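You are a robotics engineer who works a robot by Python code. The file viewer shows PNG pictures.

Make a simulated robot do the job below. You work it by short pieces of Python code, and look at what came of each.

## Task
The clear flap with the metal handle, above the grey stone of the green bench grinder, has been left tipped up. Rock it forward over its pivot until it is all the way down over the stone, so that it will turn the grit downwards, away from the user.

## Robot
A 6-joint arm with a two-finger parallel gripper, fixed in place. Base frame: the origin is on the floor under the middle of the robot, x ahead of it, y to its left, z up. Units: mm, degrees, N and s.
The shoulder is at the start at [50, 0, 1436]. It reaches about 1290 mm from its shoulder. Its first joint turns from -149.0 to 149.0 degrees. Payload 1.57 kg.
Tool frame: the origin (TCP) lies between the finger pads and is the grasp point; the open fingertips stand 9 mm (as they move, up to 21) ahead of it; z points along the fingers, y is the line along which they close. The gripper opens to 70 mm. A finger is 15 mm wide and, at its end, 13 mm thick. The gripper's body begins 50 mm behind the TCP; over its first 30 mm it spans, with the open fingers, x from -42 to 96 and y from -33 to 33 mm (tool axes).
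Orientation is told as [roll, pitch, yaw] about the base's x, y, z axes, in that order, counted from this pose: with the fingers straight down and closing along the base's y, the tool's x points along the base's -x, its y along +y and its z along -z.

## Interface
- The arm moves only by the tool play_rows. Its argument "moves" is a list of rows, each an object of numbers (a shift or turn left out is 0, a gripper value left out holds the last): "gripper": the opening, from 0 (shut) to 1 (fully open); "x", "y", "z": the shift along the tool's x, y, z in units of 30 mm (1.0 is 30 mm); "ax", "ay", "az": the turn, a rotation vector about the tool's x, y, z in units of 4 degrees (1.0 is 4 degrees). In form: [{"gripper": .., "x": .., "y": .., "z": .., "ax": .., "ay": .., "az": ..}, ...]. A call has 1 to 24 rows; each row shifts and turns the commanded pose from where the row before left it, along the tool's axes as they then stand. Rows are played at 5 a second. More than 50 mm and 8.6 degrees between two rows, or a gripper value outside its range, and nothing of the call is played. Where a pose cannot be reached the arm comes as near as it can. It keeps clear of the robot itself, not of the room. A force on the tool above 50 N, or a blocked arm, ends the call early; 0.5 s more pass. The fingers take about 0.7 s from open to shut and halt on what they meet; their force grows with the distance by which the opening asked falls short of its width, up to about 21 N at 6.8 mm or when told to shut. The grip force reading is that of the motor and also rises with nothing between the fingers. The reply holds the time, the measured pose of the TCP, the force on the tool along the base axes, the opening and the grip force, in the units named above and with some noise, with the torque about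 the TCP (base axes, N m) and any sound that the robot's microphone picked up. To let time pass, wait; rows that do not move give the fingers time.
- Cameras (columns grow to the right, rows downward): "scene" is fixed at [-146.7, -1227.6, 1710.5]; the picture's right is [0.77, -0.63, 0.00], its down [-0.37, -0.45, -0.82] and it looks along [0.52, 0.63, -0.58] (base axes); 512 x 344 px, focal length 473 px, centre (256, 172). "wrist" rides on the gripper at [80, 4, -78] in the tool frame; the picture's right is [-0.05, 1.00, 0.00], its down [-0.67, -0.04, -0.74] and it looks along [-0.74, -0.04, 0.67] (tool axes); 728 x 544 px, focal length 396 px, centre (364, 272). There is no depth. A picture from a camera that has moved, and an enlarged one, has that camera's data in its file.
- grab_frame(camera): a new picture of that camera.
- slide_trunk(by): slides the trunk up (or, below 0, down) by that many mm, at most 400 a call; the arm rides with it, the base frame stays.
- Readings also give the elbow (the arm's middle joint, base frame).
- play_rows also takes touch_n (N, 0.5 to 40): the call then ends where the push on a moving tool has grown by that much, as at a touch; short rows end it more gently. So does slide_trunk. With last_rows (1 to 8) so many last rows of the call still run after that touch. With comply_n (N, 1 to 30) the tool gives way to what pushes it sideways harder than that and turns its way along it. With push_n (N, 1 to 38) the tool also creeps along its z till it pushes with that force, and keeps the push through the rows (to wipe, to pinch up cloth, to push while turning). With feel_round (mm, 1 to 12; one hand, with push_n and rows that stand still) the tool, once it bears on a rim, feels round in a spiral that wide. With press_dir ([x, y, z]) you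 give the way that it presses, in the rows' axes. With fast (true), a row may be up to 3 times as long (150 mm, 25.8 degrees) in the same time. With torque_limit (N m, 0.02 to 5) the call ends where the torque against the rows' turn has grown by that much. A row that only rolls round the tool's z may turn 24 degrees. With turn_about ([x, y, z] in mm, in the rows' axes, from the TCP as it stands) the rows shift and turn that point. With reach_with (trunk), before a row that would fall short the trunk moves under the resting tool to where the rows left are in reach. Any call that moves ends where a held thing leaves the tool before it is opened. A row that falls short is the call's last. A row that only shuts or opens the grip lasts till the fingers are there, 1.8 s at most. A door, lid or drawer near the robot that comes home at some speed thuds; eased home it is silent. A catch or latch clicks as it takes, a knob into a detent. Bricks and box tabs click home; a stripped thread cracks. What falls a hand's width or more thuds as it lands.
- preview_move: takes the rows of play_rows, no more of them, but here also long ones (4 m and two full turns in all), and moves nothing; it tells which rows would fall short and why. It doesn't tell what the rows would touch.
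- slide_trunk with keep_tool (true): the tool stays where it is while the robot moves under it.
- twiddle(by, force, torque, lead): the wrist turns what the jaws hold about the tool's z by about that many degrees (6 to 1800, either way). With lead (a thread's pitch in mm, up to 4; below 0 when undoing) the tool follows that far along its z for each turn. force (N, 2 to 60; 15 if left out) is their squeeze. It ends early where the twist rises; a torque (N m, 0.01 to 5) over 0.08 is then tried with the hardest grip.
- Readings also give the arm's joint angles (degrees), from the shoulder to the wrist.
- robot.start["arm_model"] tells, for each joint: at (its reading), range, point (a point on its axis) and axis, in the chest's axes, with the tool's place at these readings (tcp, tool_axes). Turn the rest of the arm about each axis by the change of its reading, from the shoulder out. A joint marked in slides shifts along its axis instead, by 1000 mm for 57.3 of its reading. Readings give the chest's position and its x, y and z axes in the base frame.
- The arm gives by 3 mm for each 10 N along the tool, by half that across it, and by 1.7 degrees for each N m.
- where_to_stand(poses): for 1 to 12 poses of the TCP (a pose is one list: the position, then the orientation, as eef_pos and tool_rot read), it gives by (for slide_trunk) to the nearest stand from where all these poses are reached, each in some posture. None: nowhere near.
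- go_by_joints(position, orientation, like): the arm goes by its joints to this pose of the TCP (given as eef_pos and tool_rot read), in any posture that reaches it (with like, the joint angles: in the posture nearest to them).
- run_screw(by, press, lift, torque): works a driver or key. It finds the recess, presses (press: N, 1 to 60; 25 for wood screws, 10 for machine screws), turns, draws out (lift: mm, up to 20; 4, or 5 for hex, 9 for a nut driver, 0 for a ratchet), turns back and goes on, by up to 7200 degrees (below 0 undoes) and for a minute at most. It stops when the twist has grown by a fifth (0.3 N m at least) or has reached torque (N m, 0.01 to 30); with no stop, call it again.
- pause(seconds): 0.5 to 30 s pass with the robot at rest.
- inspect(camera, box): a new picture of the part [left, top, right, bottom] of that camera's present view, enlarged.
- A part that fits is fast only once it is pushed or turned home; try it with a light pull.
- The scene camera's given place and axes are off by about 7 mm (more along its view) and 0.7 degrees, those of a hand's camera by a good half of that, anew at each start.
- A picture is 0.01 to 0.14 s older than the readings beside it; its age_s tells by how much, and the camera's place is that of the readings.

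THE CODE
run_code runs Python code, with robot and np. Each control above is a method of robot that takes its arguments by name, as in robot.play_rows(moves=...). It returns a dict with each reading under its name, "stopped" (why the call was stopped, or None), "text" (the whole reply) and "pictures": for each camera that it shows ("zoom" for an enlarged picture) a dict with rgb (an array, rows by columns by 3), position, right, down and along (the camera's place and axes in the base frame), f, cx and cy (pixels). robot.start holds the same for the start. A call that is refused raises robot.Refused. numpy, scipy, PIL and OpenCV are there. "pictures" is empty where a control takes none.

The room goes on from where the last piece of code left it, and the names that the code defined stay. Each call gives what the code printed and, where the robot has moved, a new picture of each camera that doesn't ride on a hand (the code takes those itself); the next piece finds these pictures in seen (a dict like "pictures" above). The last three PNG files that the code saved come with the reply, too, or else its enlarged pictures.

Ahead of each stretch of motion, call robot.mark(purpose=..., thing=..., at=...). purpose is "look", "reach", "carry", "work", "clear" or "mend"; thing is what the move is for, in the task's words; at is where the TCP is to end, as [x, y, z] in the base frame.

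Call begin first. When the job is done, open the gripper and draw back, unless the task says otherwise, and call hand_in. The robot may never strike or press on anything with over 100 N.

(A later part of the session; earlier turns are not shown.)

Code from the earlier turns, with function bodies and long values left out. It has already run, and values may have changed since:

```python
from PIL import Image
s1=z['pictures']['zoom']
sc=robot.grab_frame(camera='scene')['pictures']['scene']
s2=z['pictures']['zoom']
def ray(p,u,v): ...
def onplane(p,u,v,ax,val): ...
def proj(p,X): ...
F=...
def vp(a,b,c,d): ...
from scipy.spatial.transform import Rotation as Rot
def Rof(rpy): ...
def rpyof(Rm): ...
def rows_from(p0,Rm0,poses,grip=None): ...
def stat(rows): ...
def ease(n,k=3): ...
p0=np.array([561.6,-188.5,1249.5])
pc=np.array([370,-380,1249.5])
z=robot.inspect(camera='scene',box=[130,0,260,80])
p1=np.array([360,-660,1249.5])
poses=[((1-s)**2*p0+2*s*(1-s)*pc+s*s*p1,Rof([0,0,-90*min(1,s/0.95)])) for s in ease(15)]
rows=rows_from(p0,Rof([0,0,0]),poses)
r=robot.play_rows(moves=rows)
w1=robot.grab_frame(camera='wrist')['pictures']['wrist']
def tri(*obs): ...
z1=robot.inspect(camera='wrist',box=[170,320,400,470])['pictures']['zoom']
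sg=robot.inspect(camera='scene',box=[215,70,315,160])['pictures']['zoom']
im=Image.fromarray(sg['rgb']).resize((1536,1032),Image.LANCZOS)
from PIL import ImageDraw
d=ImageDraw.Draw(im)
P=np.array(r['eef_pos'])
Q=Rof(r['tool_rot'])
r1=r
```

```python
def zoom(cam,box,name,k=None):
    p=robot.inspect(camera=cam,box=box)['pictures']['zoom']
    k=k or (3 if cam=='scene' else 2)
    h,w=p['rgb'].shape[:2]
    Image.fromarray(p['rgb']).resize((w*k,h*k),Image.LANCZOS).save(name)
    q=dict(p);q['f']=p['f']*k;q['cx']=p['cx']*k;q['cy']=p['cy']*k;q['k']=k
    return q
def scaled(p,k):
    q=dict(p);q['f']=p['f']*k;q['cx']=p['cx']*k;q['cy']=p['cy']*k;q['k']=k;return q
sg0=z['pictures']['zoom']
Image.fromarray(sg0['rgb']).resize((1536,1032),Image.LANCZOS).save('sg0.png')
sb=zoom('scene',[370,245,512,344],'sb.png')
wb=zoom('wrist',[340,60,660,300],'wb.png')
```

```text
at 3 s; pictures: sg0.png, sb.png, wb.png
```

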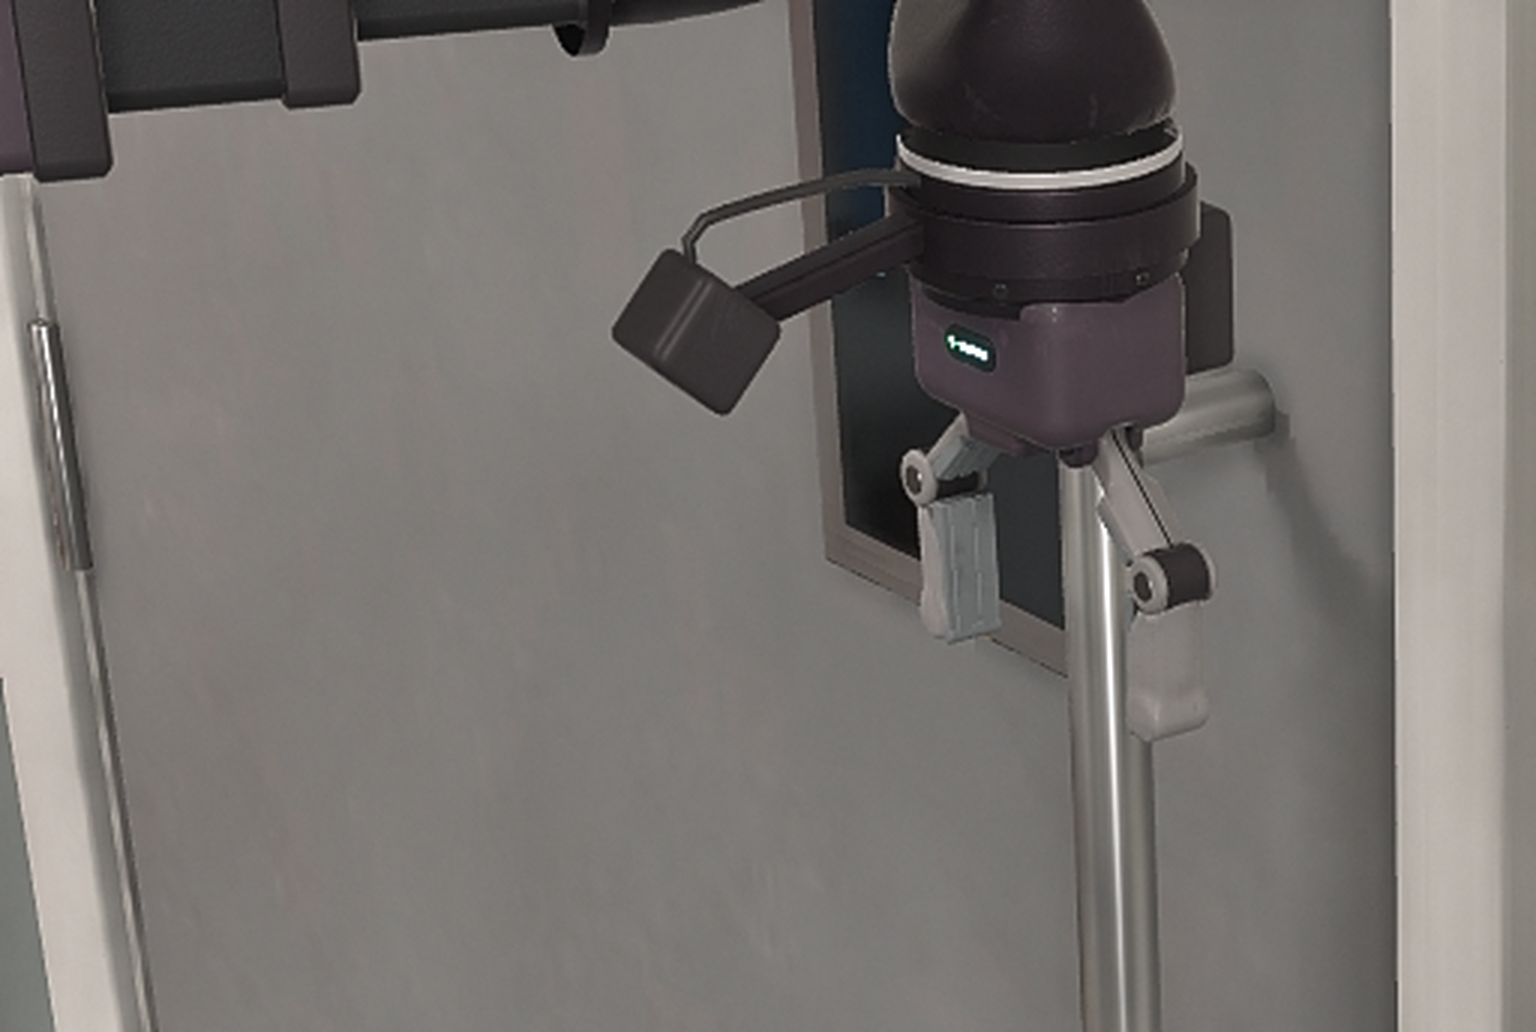

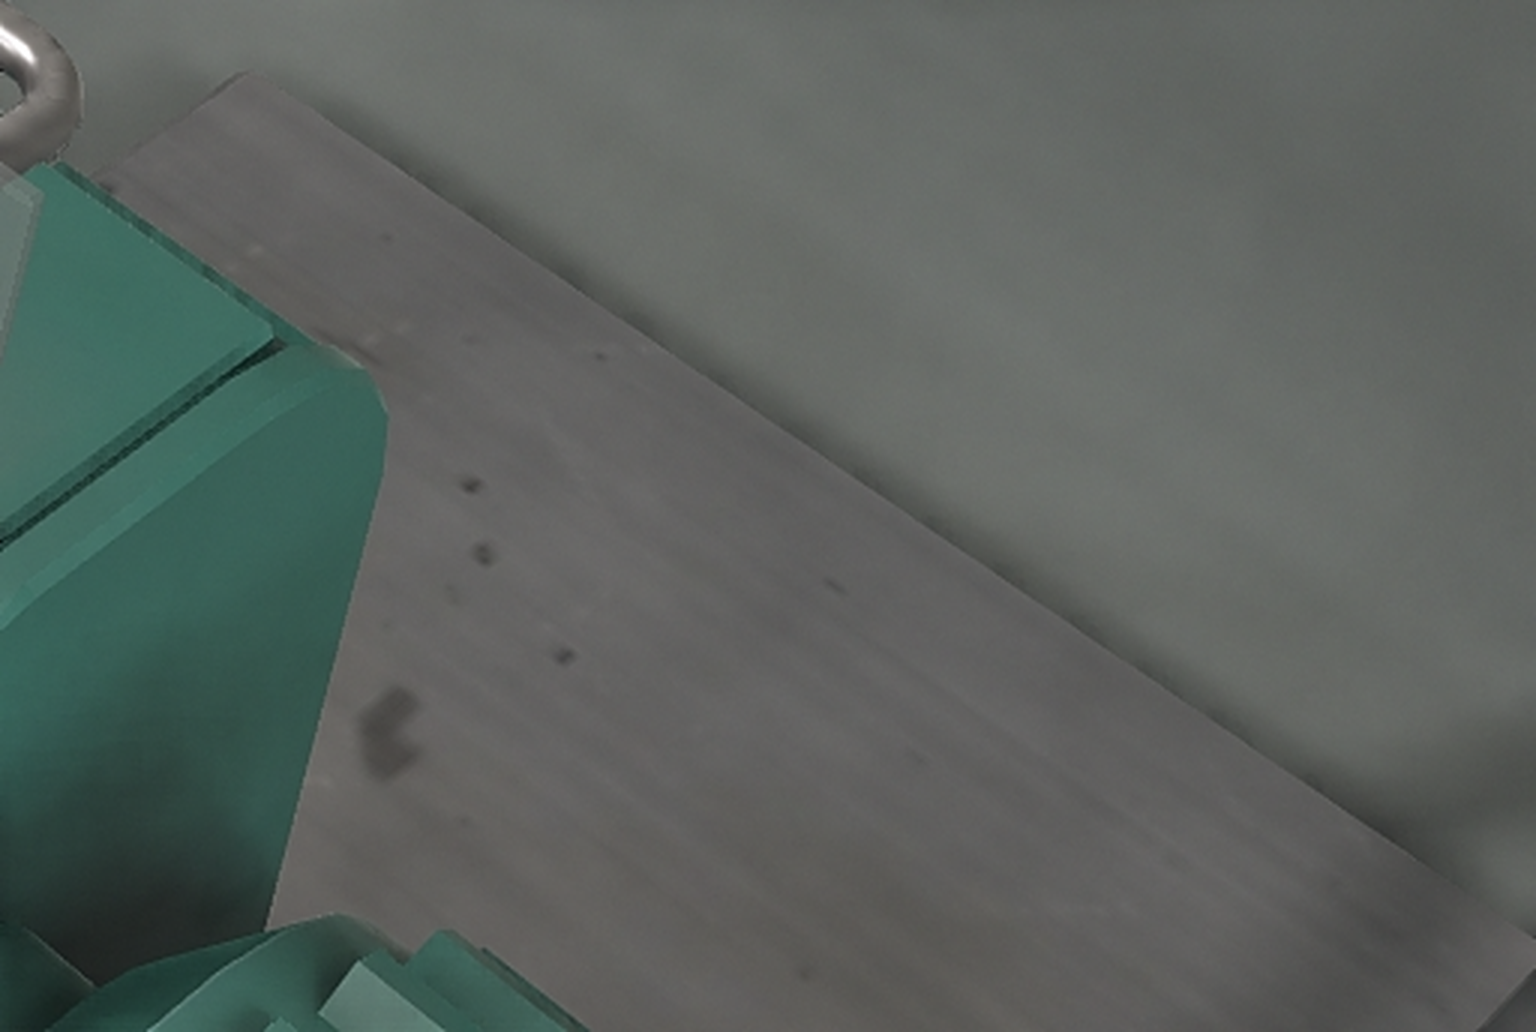

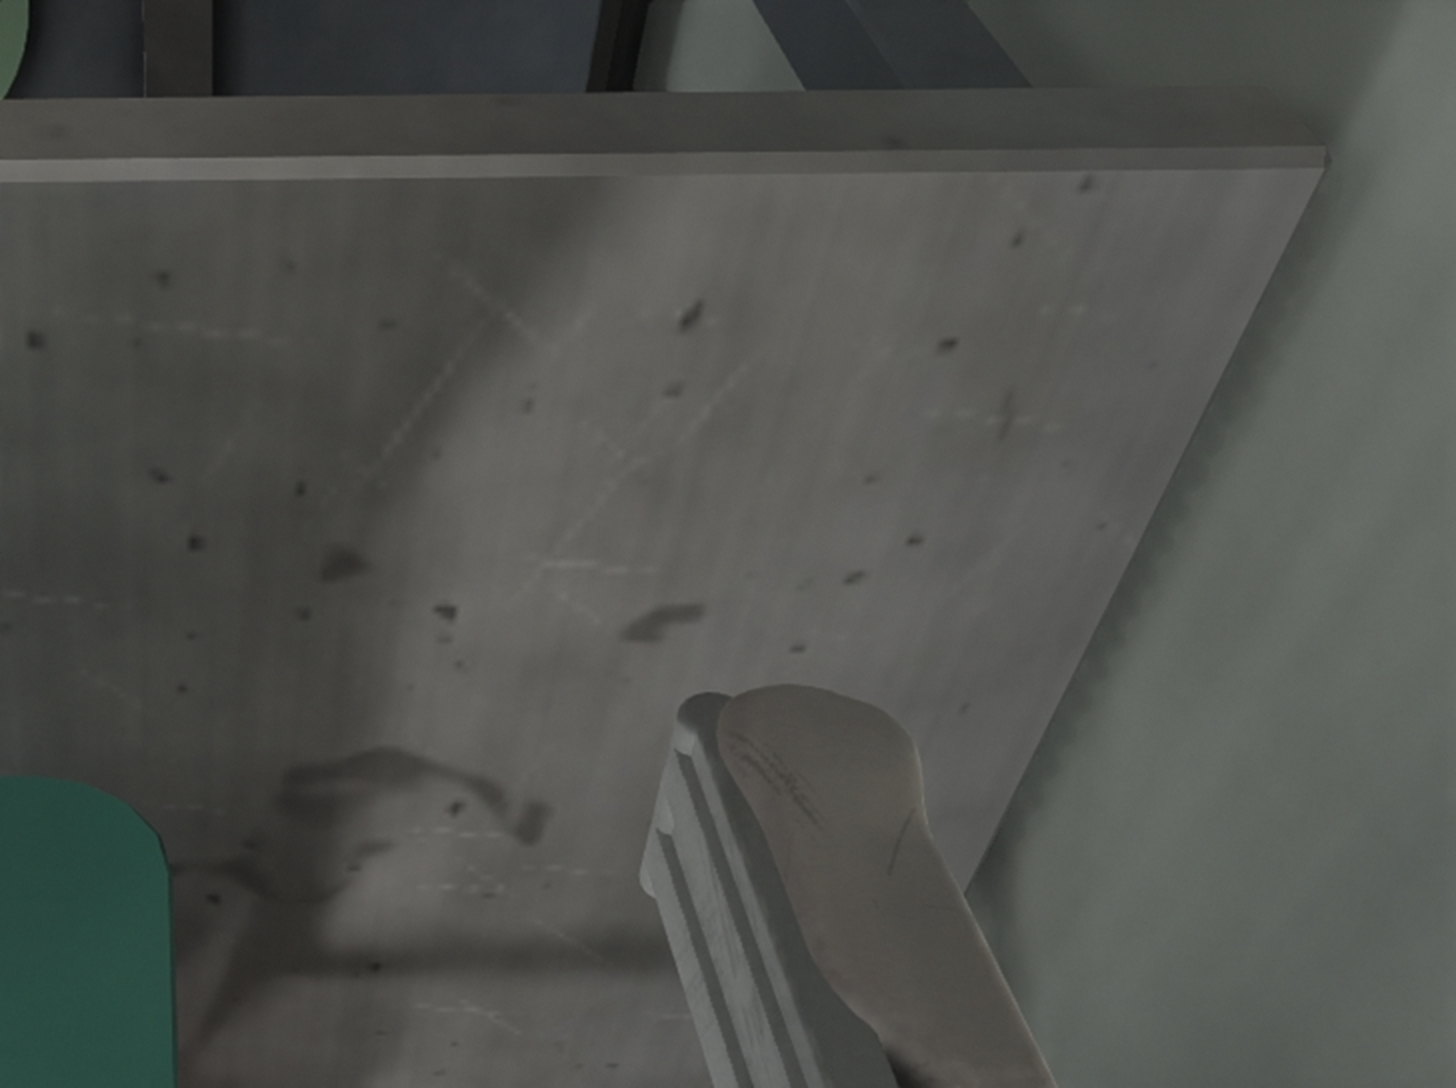

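```python
wf=zoom('wrist',[160,150,560,450],'wf.png')
ws=zoom('wrist',[600,420,728,516],'ws.png')
ss=zoom('scene',[380,80,512,170],'ss.png')
```

```text
at 3 s; pictures: wf.png, ws.png, ss.png
```

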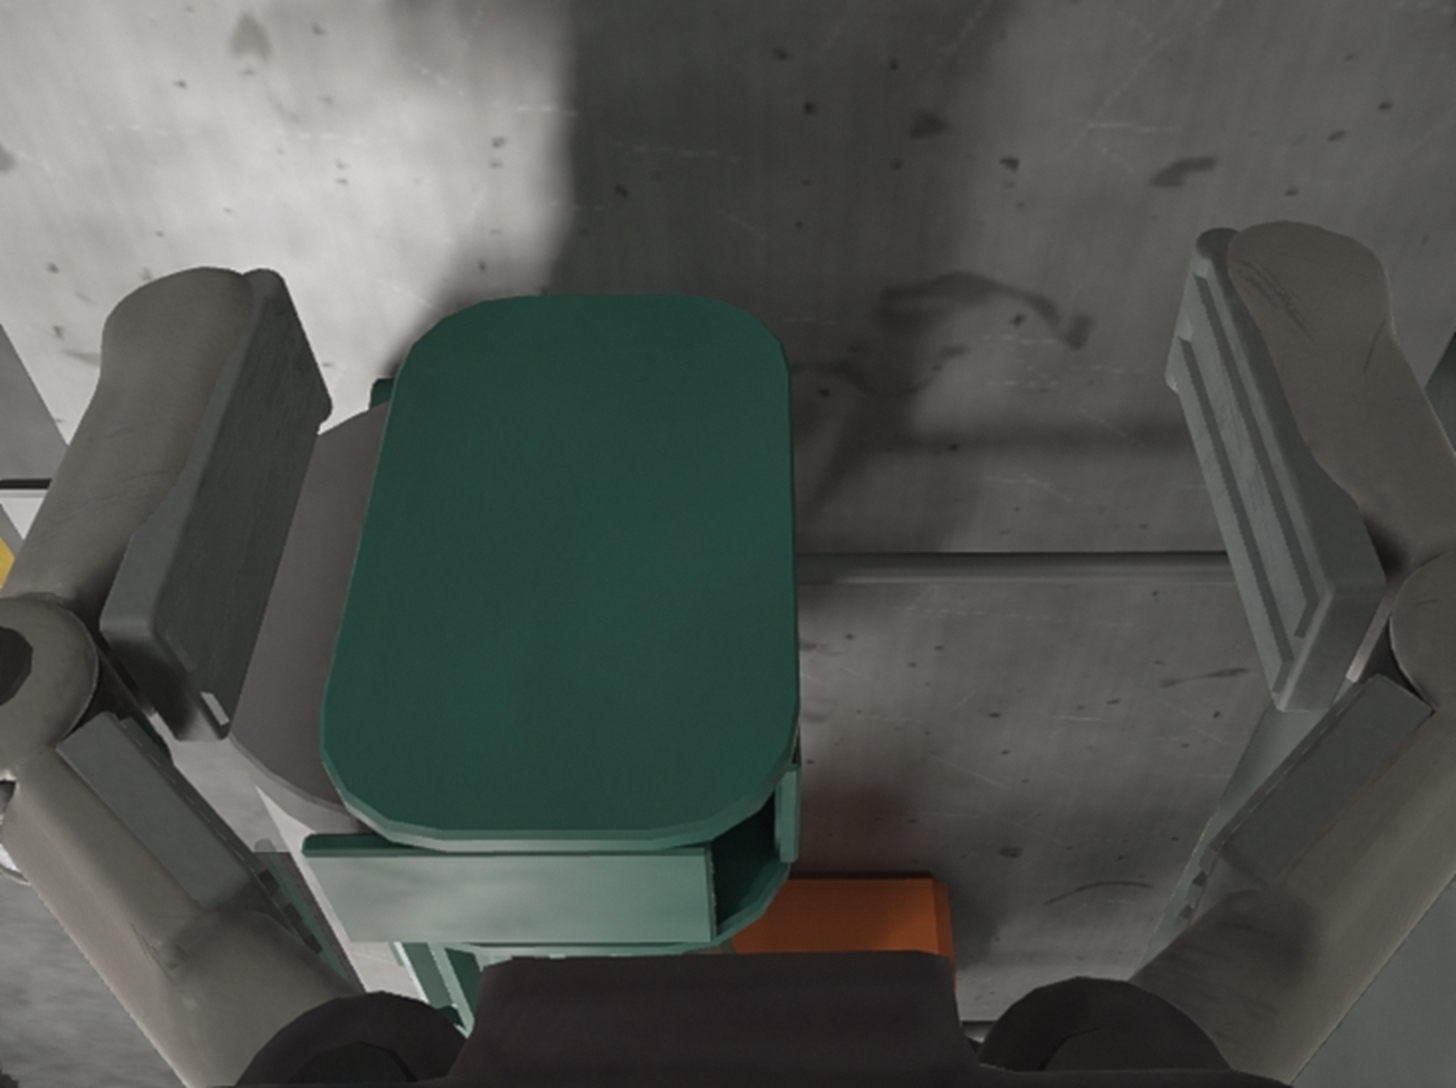

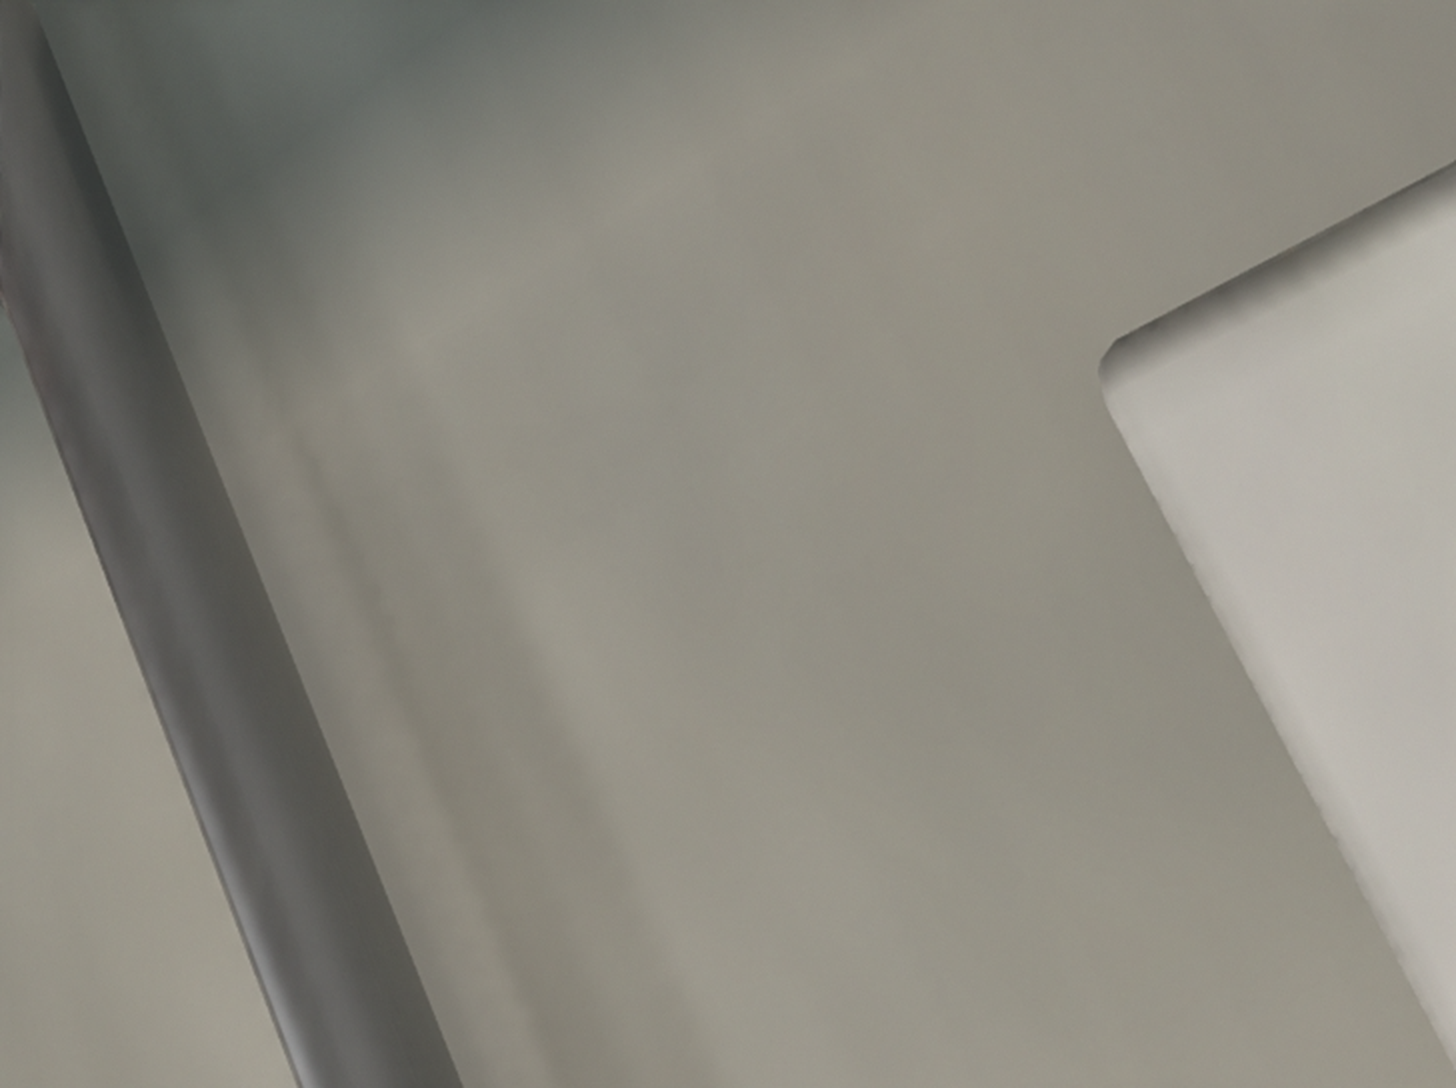

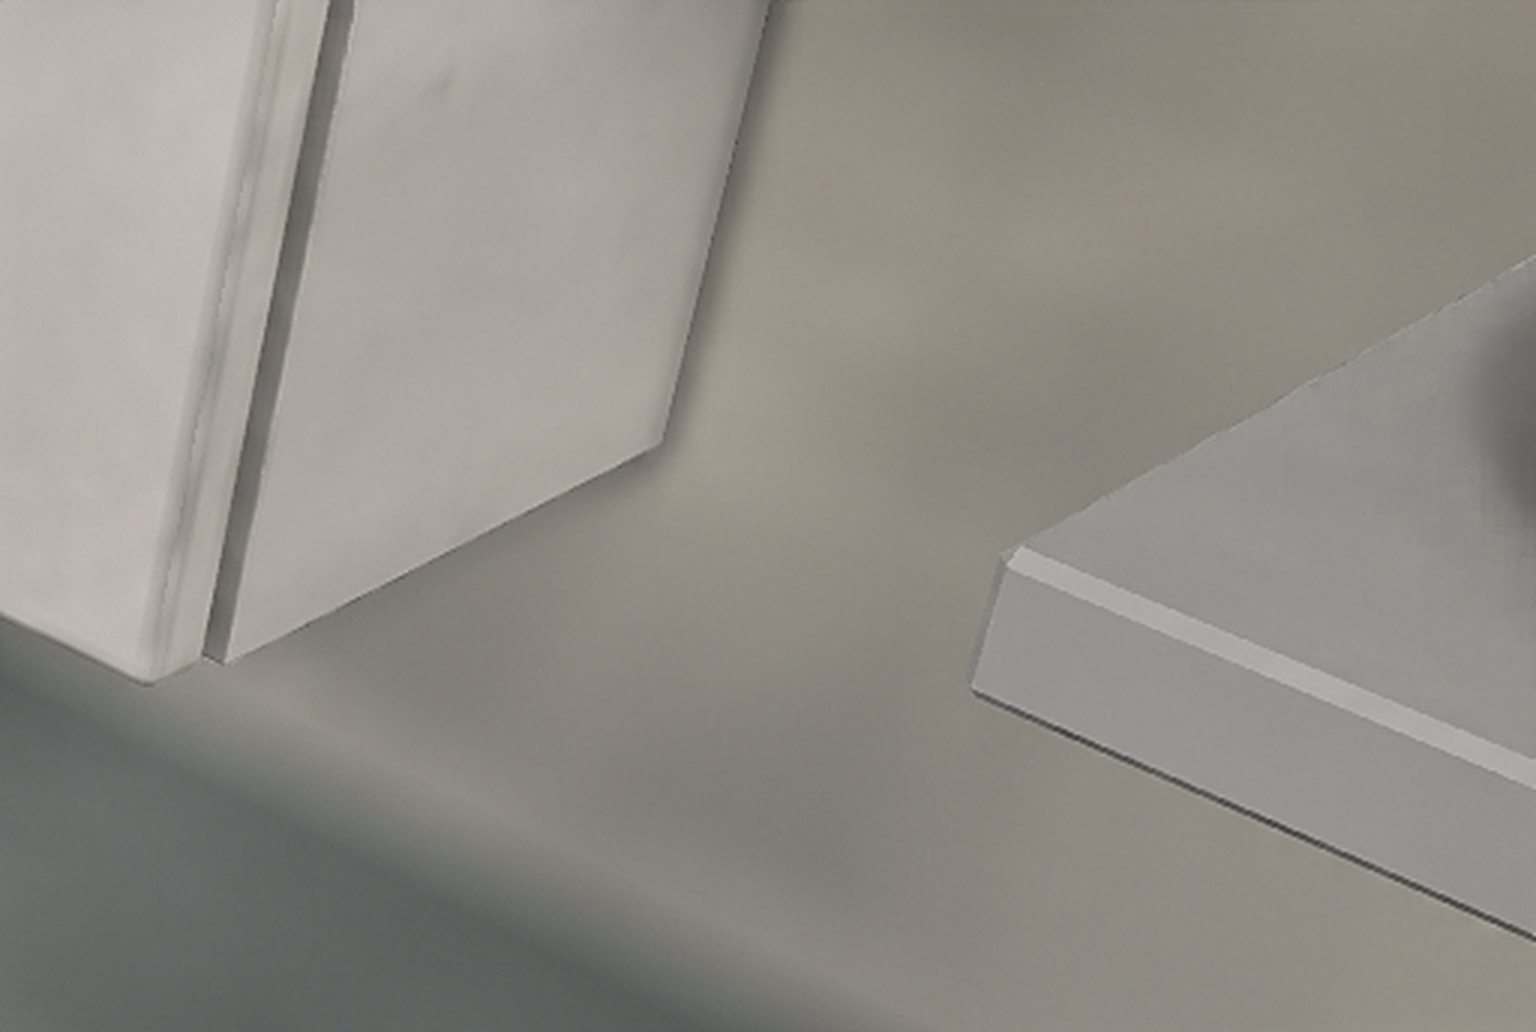

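```python
from scipy.optimize import least_squares
S1=scaled(s1,3);S2=scaled(s2,3);SG=scaled(sg,3);SG0=scaled(sg0,3);W1=scaled(w1,2);Z1=scaled(z1,2);SC=scaled(sc,3)
def corr(p,e):
    q=dict(p);M=np.array([p['right'],p['down'],p['along']]).T
    q['position']=np.array(p['position'])+M@e[:3]
    M2=M@Rot.from_rotvec(e[3:6],degrees=True).as_matrix()
    q['right'],q['down'],q['along']=M2.T;return q
for p in (W1,Z1,wb,wf,ws): print(p['position'],p['along']*100)
T0=(np.array([561.5,-188.3,1249.3]),Rof([0,0,0]));T1=(np.array(r1['eef_pos']),Rof(r1['tool_rot']))
stains=[((470,485),(914,540)),((484,553),(853,578)),((564,656),(797,648)),((600,356),(1101,526)),((833,585),(964,708)),((386,238),(1151,365)),((247,72),(1325,168))]
def mmres(p,X,uv):
    zz=(np.array(X)-p['position'])@p['along'];return (proj(p,X)-uv)*zz/p['f']
def base_res(x):
    es,ew=x[:6],x[6:12];a,b,c,tx,ty,tz=x[12:18];hx,hy,hz,hl,hw,yaw=x[18:24];bz=x[24];cab=x[25:28];st=x[28:42].reshape(-1,2)
    o=[es/[7,7,12,.7,.7,.7],ew/[4,4,6,.4,.4,.4],[(tx-7)/.7,(ty-35)/.5,(tz-8.7)/.7]]
    tp=lambda T,v:T[0]+T[1]@np.array(v)
    for p,e,T,v,uv,s in [(SG,es,T1,[tx,ty,tz],(871,746),1),(SG,es,T1,[-tx,ty,tz],(932,779),1),(SG,es,T1,[-tx,-ty,tz],(621,920),1),
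        (SG0,es,T0,[tx,ty,tz],(950,642),1),(SG0,es,T0,[-tx,ty,tz],(1000,627),1),
        (wf,ew,T1,[tx,ty,tz],(1197,235),.7),(wf,ew,T1,[-tx,ty,tz],(1165,383),.7),(wf,ew,T1,[tx,-ty,tz],(277,272),.7),(wf,ew,T1,[-tx,-ty,tz],(332,412),.7),
        (W1,ew,T1,[a,-b,c],(304,670),.4),(W1,ew,T1,[a,b,c],(1156,644),.4),(SG0,es,T0,[a,b,c],(914,479),.7),(SG0,es,T0,[a,-b,c],(1142,587),.7),(SG,es,T1,[-a,-b,c],(579,750),.7),(SG,es,T1,[-a,b,c],(982,573),.7)]:
        o.append(mmres(corr(p,e),tp(T,v),uv)/s)
    A,B=corr(sb,es),corr(wb,ew)
    for (u1,u2),xy in zip(stains,st):
        o+= [mmres(A,[*xy,bz],u1)/1,mmres(B,[*xy,bz],u2)/1.5]
    G=Rot.from_euler('z',yaw,degrees=True).as_matrix();H=np.array([hx,hy,hz])
    A,B=corr(S2,es),corr(Z1,ew)
    for v,u1,u2 in [([0,hw,0],(386,236),(465,488)),([0,-hw,0],(775,560),(543,637)),([hl,-hw,0],(1405,90),(1172,636)),([hl,hw,0],None,(1162,488))]:
        if u1:o.append(mmres(A,H+G@v,u1)/.7)
        o.append(mmres(B,H+G@v,u2)/.7)
    o+=[mmres(corr(ss,es),cab,(148,682))/2,mmres(corr(ws,ew),cab,(1108,350))/2]
    for p,u1,u2 in [(ss,(228,662),(353,5)),(ss,(664,440),(772,3)),(SG0,(1391,5),(1398,1028))]:
        q=corr(p,es);n=np.cross(ray(q,*u1)[1],ray(q,*u2)[1]);o.append([np.degrees(n[2]/np.linalg.norm(n))/.3])
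    return np.concatenate(o)
x0=np.r_[np.zeros(12),9,42,-25,7,35,9,235,-938,1147,112,28,0,830,550,-790,1240,np.tile([600,-900],7)]
sol=least_squares(base_res,x0);X=sol.x
print(sol.cost,X[:28]);print(sol.fun)
es,ew=X[:6],X[6:12]
q=corr(ss,es)
for x in (380,420,460,500,540): 
    c=onplane(q,1010,550,0,x);print('shelf',onplane(q,973,692,0,x),c,onplane(q,1536,255,2,c[2]))
print('wall',onplane(q,664,440,2,X[27]))
```

```text
[ 362.9 -536.7 1327.9] [ -0.61 -74.6  -66.59]
[ 362.9 -536.7 1327.9] [ -0.61 -74.6  -66.59]
[ 362.9 -536.7 1327.9] [ -0.61 -74.6  -66.59]
[ 362.9 -536.7 1327.9] [ -0.61 -74.6  -66.59]
[ 362.9 -536.7 1327.9] [ -0.61 -74.6  -66.59]
5.137387486827143 [  -2.94   -3.09    0.36    1.05   -0.21   -0.24   -0.38   -1.21    2.22
   -0.01   -0.12   -0.06    8.54   45.45  -27.55    7.57   35.12    8.68
  243.13 -921.49 1154.26  105.85   28.4    -0.03  862.29  549.9  -774.89
 1251.11]
[-0.42 -0.44  0.03  1.49 -0.3  -0.34 -0.1  -0.3   0.37 -0.02 -0.29 -0.14
  0.82  0.23 -0.03 -0.35 -0.13 -0.47 -0.15  0.22 -0.25 -0.06 -0.18  0.61
 -0.01  0.23  0.14  0.09 -0.7   0.12  0.29 -0.16 -0.4   0.1   0.24 -0.18
  0.18 -0.33  0.3  -0.01 -0.26 -0.31  0.06  0.47  0.42 -0.02  0.02  0.03
  0.03 -0.09  0.25  0.27 -0.04 -0.09 -0.01  0.08  0.18 -0.07  0.09  0.12
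  0.07 -0.   -0.05 -0.03  0.05 -0.02  0.07  0.07 -0.    0.29 -0.39 -0.53
 -0.3   0.4   0.25 -0.13 -0.36 -0.4  -0.15  0.16  0.31  0.19 -0.18 -0.18
  0.46 -0.03 -0.52 -0.03  0.1   0.05  0.06  1.03 -0.69  0.29]
shelf [ 380.   -987.24 1409.46] [ 380.   -986.84 1427.1 ] [ 495.29 -986.58 1427.1 ]
shelf [ 420.   -969.29 1386.46] [ 420.   -968.85 1405.44] [ 544.03 -968.57 1405.44]
shelf [ 460.   -951.33 1363.46] [ 460.   -950.86 1383.78] [ 592.77 -950.56 1383.78]
shelf [ 500.   -933.37 1340.47] [ 500.   -932.88 1362.12] [ 641.51 -932.55 1362.12]
shelf [ 540.   -915.41 1317.47] [ 540.   -914.89 1340.46] [ 690.25 -914.55 1340.46]
wall [ 693.51 -778.86 1251.11]
at 3 s; pictures: none, as the robot has not moved
```

```python
sh=zoom('scene',[300,218,385,275],'sh.png')
sl=zoom('scene',[295,265,380,322],'sl.png')
def enh(p,name,lo=70,hi=150):
    a=np.clip((p['rgb'].astype(float)-lo)/(hi-lo)*255,0,255).astype(np.uint8);h,w=a.shape[:2]
    im=Image.fromarray(a).resize((w*p['k'],h*p['k']),Image.LANCZOS);im.save(name);return im
enh(sh,'sh.png');enh(sl,'sl.png')
wl=zoom('wrist',[190,355,290,430],'wl.png')
```

```text
at 3 s; pictures: sh.png, sl.png, wl.png
```

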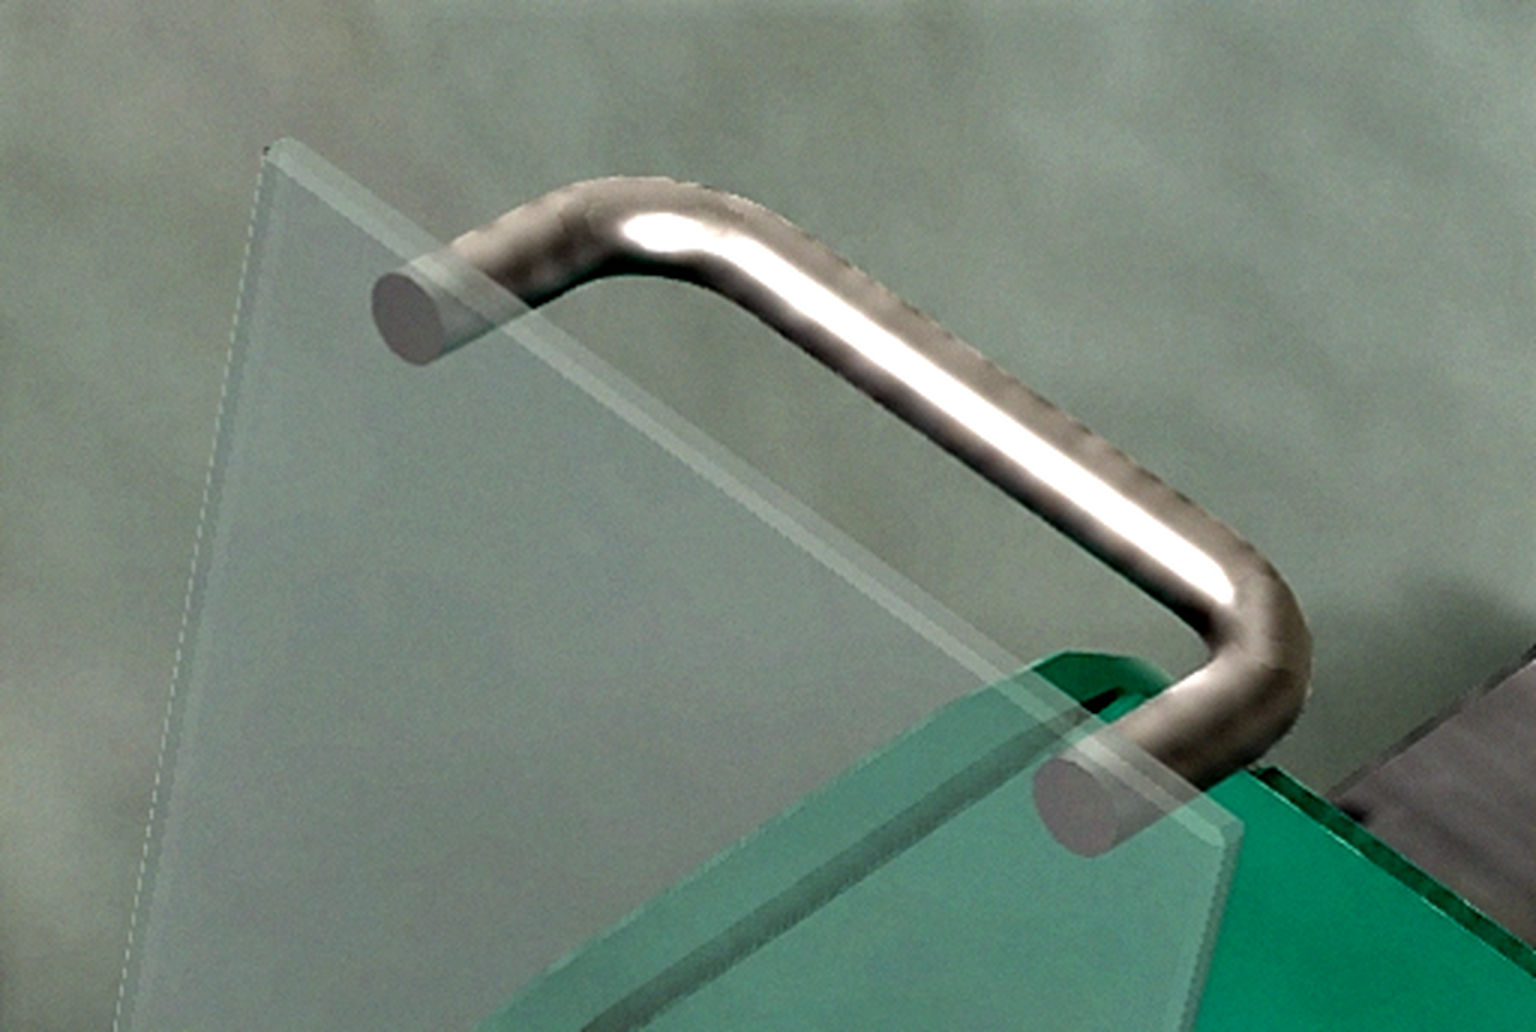

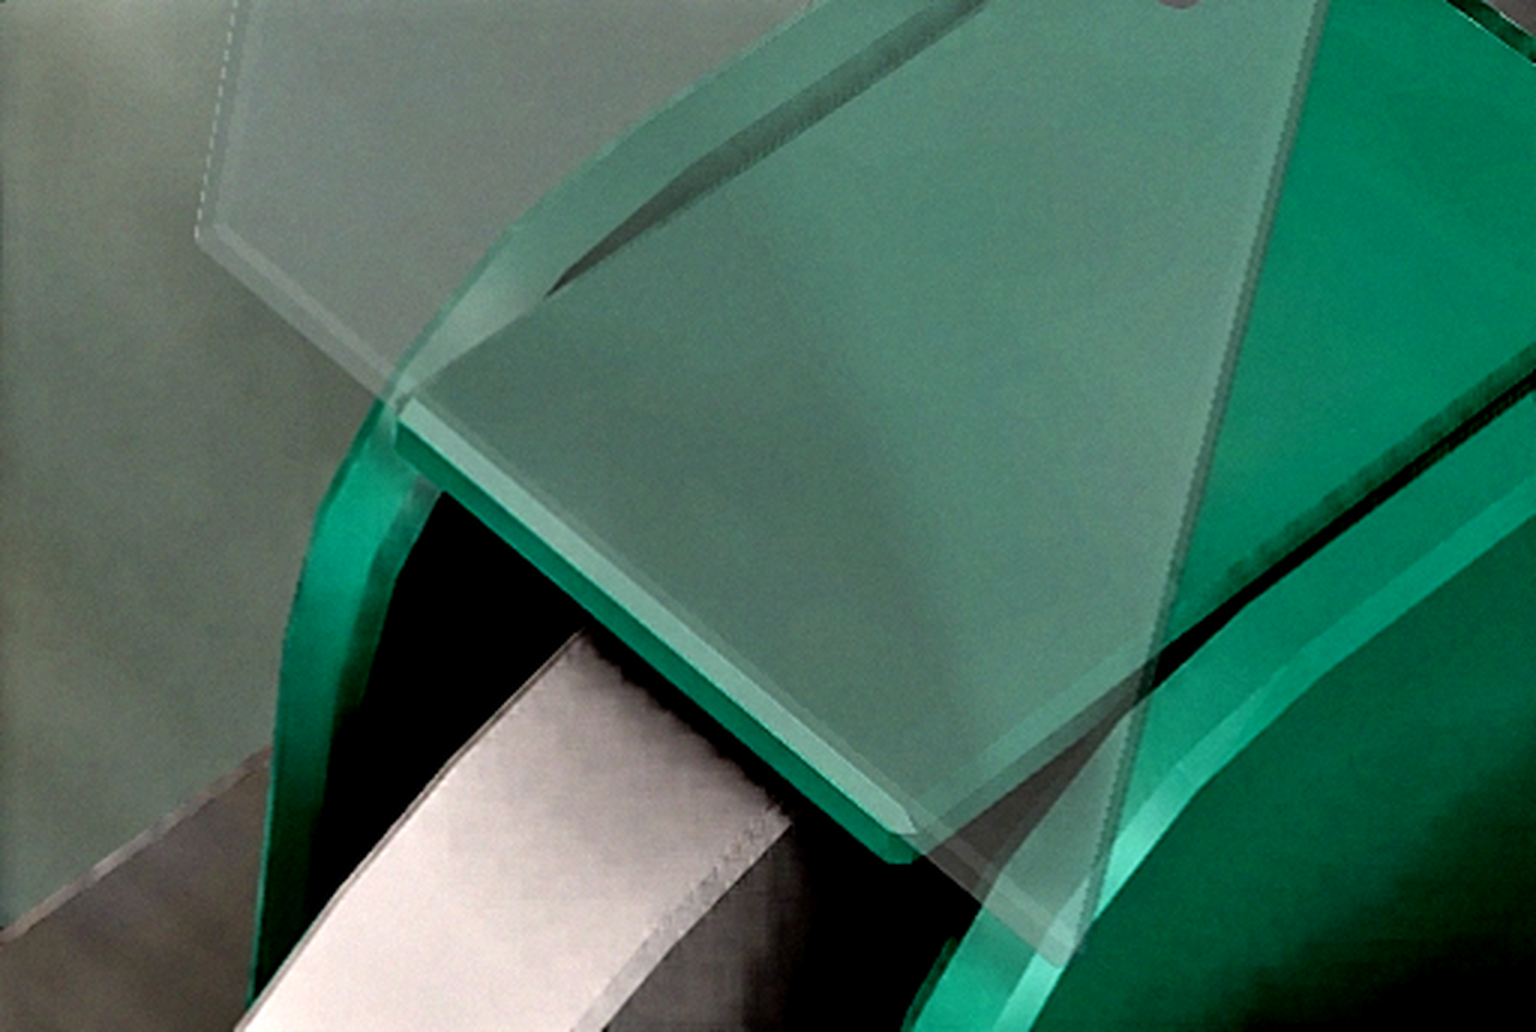

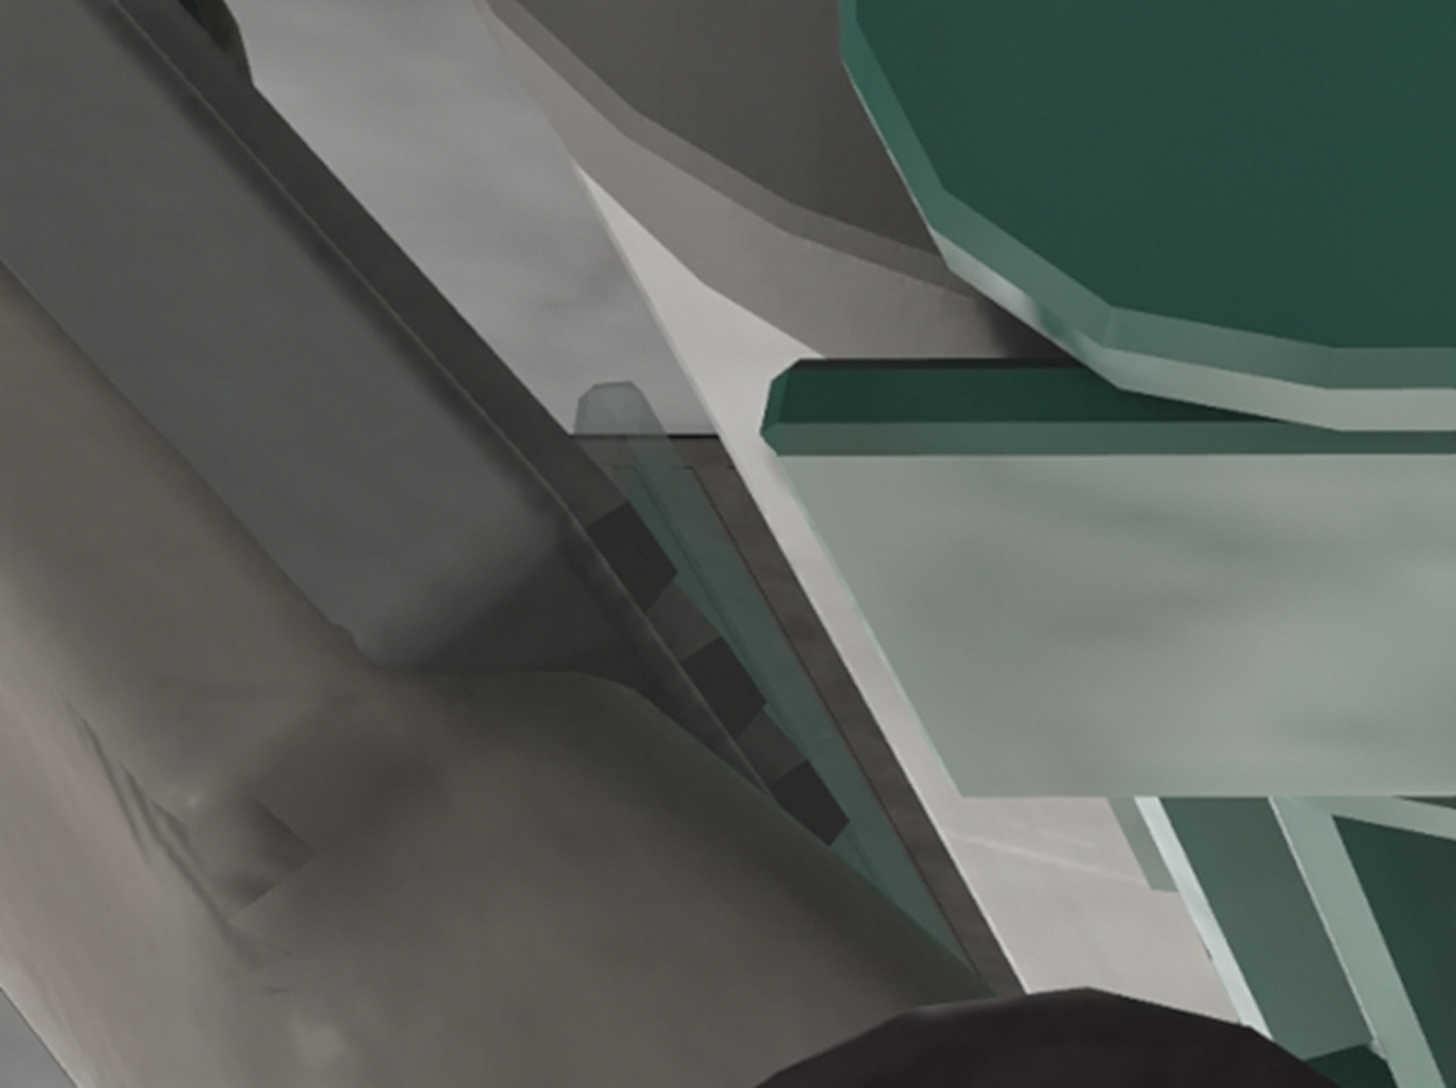

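```python
def frame(th):
    t=np.radians(th); return np.array([-np.cos(t),0,np.sin(t)]),np.array([np.sin(t),0,np.cos(t)])  # along flap, normal (th: above level)
Y=np.array([0,1.,0])
def linedist(p,uv,A,D):
    o,d=ray(p,*uv);n=np.cross(d,D);n/=np.linalg.norm(n);return (A-o)@n
def flap_res(x):
    es,ew=x[:6],x[6:12];bx,by,bz,th,L,hw,hr,hh,so,rad=x[42:52]
    B=np.array([bx,by,bz]);u,n=frame(th)
    H,Lo,Wl=corr(sh,es),corr(sl,es),corr(wl,ew)
    o=[mmres(H,B+L*u+hw*Y,(274,143))/.4,mmres(H,B+L*u-hw*Y,(1232,832))/.4,mmres(Lo,B+hw*Y,(207,233))/.4,mmres(Lo,B-hw*Y,(1065,962))/.4,mmres(Wl,B+hw*Y,(609,379))/.4,
       mmres(H,B+hr*u+hh*Y+1.5*n,(408,318))/.5,mmres(H,B+hr*u-hh*Y+1.5*n,(1075,806))/.5,[(by-x[19])/.5]]
    C=B+hr*u+so*n
    for uv in [(860,273),(1185,497),(790,331),(1130,574)]: o.append([(abs(linedist(H,uv,C,Y))-rad)/.3])
    for uv in [(490,224),(560,295)]: o.append([(abs(linedist(H,uv,B+hr*u+hh*Y,n))-rad)/.4])
    for uv in [(1170,690),(1230,772)]: o.append([(abs(linedist(H,uv,B+hr*u-hh*Y,n))-rad)/.4])
    return np.concatenate(o)
sol=least_squares(lambda x:np.r_[base_res(x),flap_res(x)],np.r_[X[:42],235,-921,1162,96,95,48,85,35,28,4.5]);X=sol.x
print(sol.cost,X[:12],X[18:24],X[42:]);print(flap_res(X))
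cov=np.linalg.inv(sol.jac.T@sol.jac);print(np.sqrt(np.diag(cov))[42:])
es,ew=X[:6],X[6:12]
B=X[42:45];u,n=frame(X[45]);C=B+X[48]*u+X[50]*n;print('bar',C,'top',B+X[46]*u)
q=corr(W1,ew)
for uv in [(445,705),(470,740),(500,757),(495,540),(525,525)]: print('wheel',onplane(q,*uv,1,B[1]+14))
print('rest',onplane(q,318,568,1,B[1]+25))
for uv in [(640,463),(640,755),(755,600),(515,600)]: print('cheek',onplane(q,*uv,1,B[1]+42))
```

```text
7.306965016921656 [-2.48 -2.86  1.17  1.07 -0.23 -0.26 -0.42 -1.25  2.16 -0.02 -0.1  -0.05] [ 243.34 -921.2  1154.45  105.74   28.4    -0.07] [ 238.76 -921.   1159.91   95.42  102.03   49.06   93.04   34.59   31.86
    3.65]
[ 1.    0.    0.15  0.22 -0.49  0.55  0.86 -0.33 -0.14  0.07 -0.48  0.24
 -0.65  0.16  0.42 -0.33  0.04 -0.48  0.19  0.08  0.51 -0.03  0.2 ]
[1.44 2.22 1.49 0.38 1.29 0.42 1.12 0.32 0.48 0.12]
bar [ 279.27 -921.   1249.52] top [ 248.4  -921.   1261.48]
wheel [ 208.54 -907.   1109.8 ]
wheel [ 226.35 -907.   1130.23]
wheel [ 243.65 -907.   1139.7 ]
wheel [ 211.71 -907.    991.85]
wheel [ 228.43 -907.    979.  ]
rest [ 115.15 -896.   1023.67]
cheek [ 302.65 -879.    951.53]
cheek [ 318.07 -879.   1152.88]
cheek [ 373.65 -879.   1061.78]
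cheek [ 242.84 -879.   1061.26]
at 3 s; pictures: none, as the robot has not moved
```

```python
PSI=25.;GZ=7.;LW=186.1
def ori(al,psi=PSI):
    a,s=np.radians([al,psi]);zt=np.array([-np.sin(a)*np.cos(s),-np.sin(s),-np.cos(a)*np.cos(s)]);yt=np.array([np.cos(a),0,-np.sin(a)])
    return np.array([np.cross(yt,zt),yt,zt]).T
def pose_for(g,Zs,psi=PSI):
    al=np.degrees(np.arccos((Zs-g[2])/((LW+GZ)*np.cos(np.radians(psi)))));Q=ori(al,psi)
    return np.array(g)-GZ*Q[:,2],Q,al
HR,SO,LF=X[48],X[50],X[46];TH0=X[45]
def bar(th): u,n=frame(th);return B+HR*u+SO*n
def obst(th):
    u,n=frame(th)
    plate=np.array([B+a*u+b*Y+1.5*n for a in np.linspace(0,LF,35) for b in np.linspace(-49,49,33)])
    han=np.array([bar(th)+b*Y for b in np.linspace(-34.6,34.6,35)]+[B+HR*u+s*34.6*Y+a*n for s in(-1,1) for a in np.linspace(0,SO,16)])
    hood=np.array([[a,b,1155] for a in np.linspace(243,375,30) for b in np.linspace(-963,-879,20)]+[[a,-879,b] for a in np.linspace(243,375,30) for b in np.linspace(1050,1155,20)])
    return dict(plate=(plate,0),handle=(han,3.7),hood=(hood,0))
def boxes(w):
    tip=9+12*np.sqrt(max(0,1-(w/70)**2))
    b=[([-7.5,w/2,tip-30],[7.5,w/2+13,tip]),([-7.5,-w/2-13,tip-30],[7.5,-w/2,tip]),([-9,w/2,-50],[9,w/2+18,tip-29]),([-9,-w/2-18,-50],[9,-w/2,tip-29]),([-42,-38,-150],[38,38,-48]),([62,-16,-100],[100,24,-58])]
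    return [(np.array(l),np.array(h)) for l,h in b]
def clear(p,Q,w,th):
    out={}
    for k,(P,rad) in obst(th).items():
        L=(P-p)@Q;out[k]=round(float(min(np.linalg.norm(np.maximum(0,np.maximum(l-L,L-h)),axis=1).min() for l,h in boxes(w))-rad),1)
    W=p-LW*Q[:,2]
    out['cab']=round(float(np.hypot(max(0,550-W[0]),max(0,-775-W[1]))-40))
    out['shelf']=round(float(min(np.linalg.norm(np.maximum(0,[x-W[0],W[1]-(-915+(x-540)*.449),1317-(x-540)*.575-W[2]])) for x in range(360,541,10))-40))
    return out
Zs=1305.6
for th in (TH0,80,60,40,20,0,-15,-30,-35):
    p,Q,al=pose_for(bar(th),Zs);print(round(th),p,round(al),clear(p,Q,7.3,th))
pg,Qg,alg=pose_for(bar(TH0),Zs);print(clear(pg,Qg,38,TH0),rpyof(Qg))
def approach(pa,Qa,pb,Qb,n,Zs):
    rv=Rot.from_matrix(Qa.T@Qb).as_rotvec();Wa=pa-LW*Qa[:,2];Wb=pb-LW*Qb[:,2];out=[]
    for s in ease(n):
        Q=Qa@Rot.from_rotvec(rv*s).as_matrix();W=Wa+(Wb-Wa)*s;W[2]=Zs;out.append((W+LW*Q[:,2],Q))
    return out
ppre=np.array([308,-856,pg[2]])
for p,Q in approach(T1[0]-[0,0,130],T1[1],ppre,Qg,13,Zs): print(p,clear(p,Q,45,TH0))
for s in np.linspace(0,1,6): print(clear(ppre+(pg-ppre)*s,Qg,38,TH0))
print(robot.preview_move(moves=[{'z':20/30}])['text'])
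```

```text
95 [ 285.28 -918.04 1251.55] 71 {'plate': 9.2, 'handle': -0.1, 'hood': 70.9, 'cab': 83, 'shelf': 74}
80 [ 260.08 -918.04 1258.82] 74 {'plate': 13.5, 'handle': -0.1, 'hood': 76.3, 'cab': 103, 'shelf': 86}
60 [ 225.93 -918.04 1258.19] 74 {'plate': 11.1, 'handle': -0.1, 'hood': 75.8, 'cab': 135, 'shelf': 105}
40 [ 193.91 -918.04 1246.35] 69 {'plate': 8.5, 'handle': -0.1, 'hood': 67.5, 'cab': 168, 'shelf': 124}
20 [ 167.8  -918.04 1224.71] 61 {'plate': 7.6, 'handle': -0.1, 'hood': 59.3, 'cab': 203, 'shelf': 145}
0 [ 150.55 -918.04 1195.9 ] 49 {'plate': 7.6, 'handle': -0.1, 'hood': 53.2, 'cab': 239, 'shelf': 166}
-15 [ 144.51 -918.04 1171.65] 37 {'plate': 7.6, 'handle': -0.1, 'hood': 50.3, 'cab': 270, 'shelf': 184}
-30 [ 144.41 -918.04 1146.95] 20 {'plate': 7.6, 'handle': -0.1, 'hood': 52.0, 'cab': 314, 'shelf': 210}
-35 [ 145.25 -918.04 1138.92] 9 {'plate': 7.6, 'handle': -0.1, 'hood': 56.3, 'cab': 344, 'shelf': 231}
{'plate': 10.0, 'handle': 15.3, 'hood': 59.7, 'cab': 83, 'shelf': 74} [-72.95  -7.78 -66.17]
[ 357.69 -624.36 1119.66] {'plate': 219.6, 'handle': 221.1, 'hood': 211.8, 'cab': 145, 'shelf': 300}
[ 350.57 -638.82 1120.82] {'plate': 206.5, 'handle': 209.9, 'hood': 198.6, 'cab': 138, 'shelf': 289}
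[ 340.28 -660.78 1124.63] {'plate': 186.1, 'handle': 192.0, 'hood': 179.3, 'cab': 129, 'shelf': 271}
[ 330.69 -682.96 1130.87] {'plate': 166.3, 'handle': 172.6, 'hood': 161.2, 'cab': 119, 'shelf': 254}
[ 322.09 -705.27 1139.45] {'plate': 147.3, 'handle': 151.6, 'hood': 143.7, 'cab': 110, 'shelf': 237}
[ 314.72 -727.59 1150.26] {'plate': 129.7, 'handle': 129.7, 'hood': 125.3, 'cab': 100, 'shelf': 220}
[ 308.82 -749.82 1163.14] {'plate': 111.6, 'handle': 109.1, 'hood': 107.1, 'cab': 90, 'shelf': 202}
[ 304.6  -771.86 1177.92] {'plate': 88.9, 'handle': 91.2, 'hood': 90.6, 'cab': 81, 'shelf': 185}
[ 302.26 -793.59 1194.39] {'plate': 67.5, 'handle': 78.1, 'hood': 74.7, 'cab': 71, 'shelf': 168}
[ 301.95 -814.92 1212.32] {'plate': 48.3, 'handle': 54.7, 'hood': 55.7, 'cab': 61, 'shelf': 150}
[ 303.83 -835.75 1231.46] {'plate': 34.3, 'handle': 32.2, 'hood': 48.6, 'cab': 52, 'shelf': 133}
[ 306.35 -849.32 1244.77] {'plate': 33.7, 'handle': 22.4, 'hood': 54.0, 'cab': 45, 'shelf': 122}
[ 308.   -856.   1251.55] {'plate': 35.6, 'handle': 22.7, 'hood': 59.3, 'cab': 42, 'shelf': 116}
{'plate': 34.7, 'handle': 20.1, 'hood': 62.3, 'cab': 42, 'shelf': 116}
{'plate': 27.2, 'handle': 12.8, 'hood': 60.4, 'cab': 48, 'shelf': 107}
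{'plate': 22.9, 'handle': 9.7, 'hood': 59.7, 'cab': 55, 'shelf': 98}
{'plate': 18.6, 'handle': 11.2, 'hood': 59.7, 'cab': 64, 'shelf': 90}
{'plate': 14.3, 'handle': 13.8, 'hood': 59.7, 'cab': 73, 'shelf': 82}
{'plate': 10.0, 'handle': 15.3, 'hood': 59.7, 'cab': 83, 'shelf': 74}
would fall short: row 1 (row 1: the arm can't take that pose from this posture; short by 20.0 mm and 0.0 degrees; no clear posture reaches the last pose from here; with reach_with the robot looks for a place from which the rows are in reach)
at 3 s; pictures: scene
```

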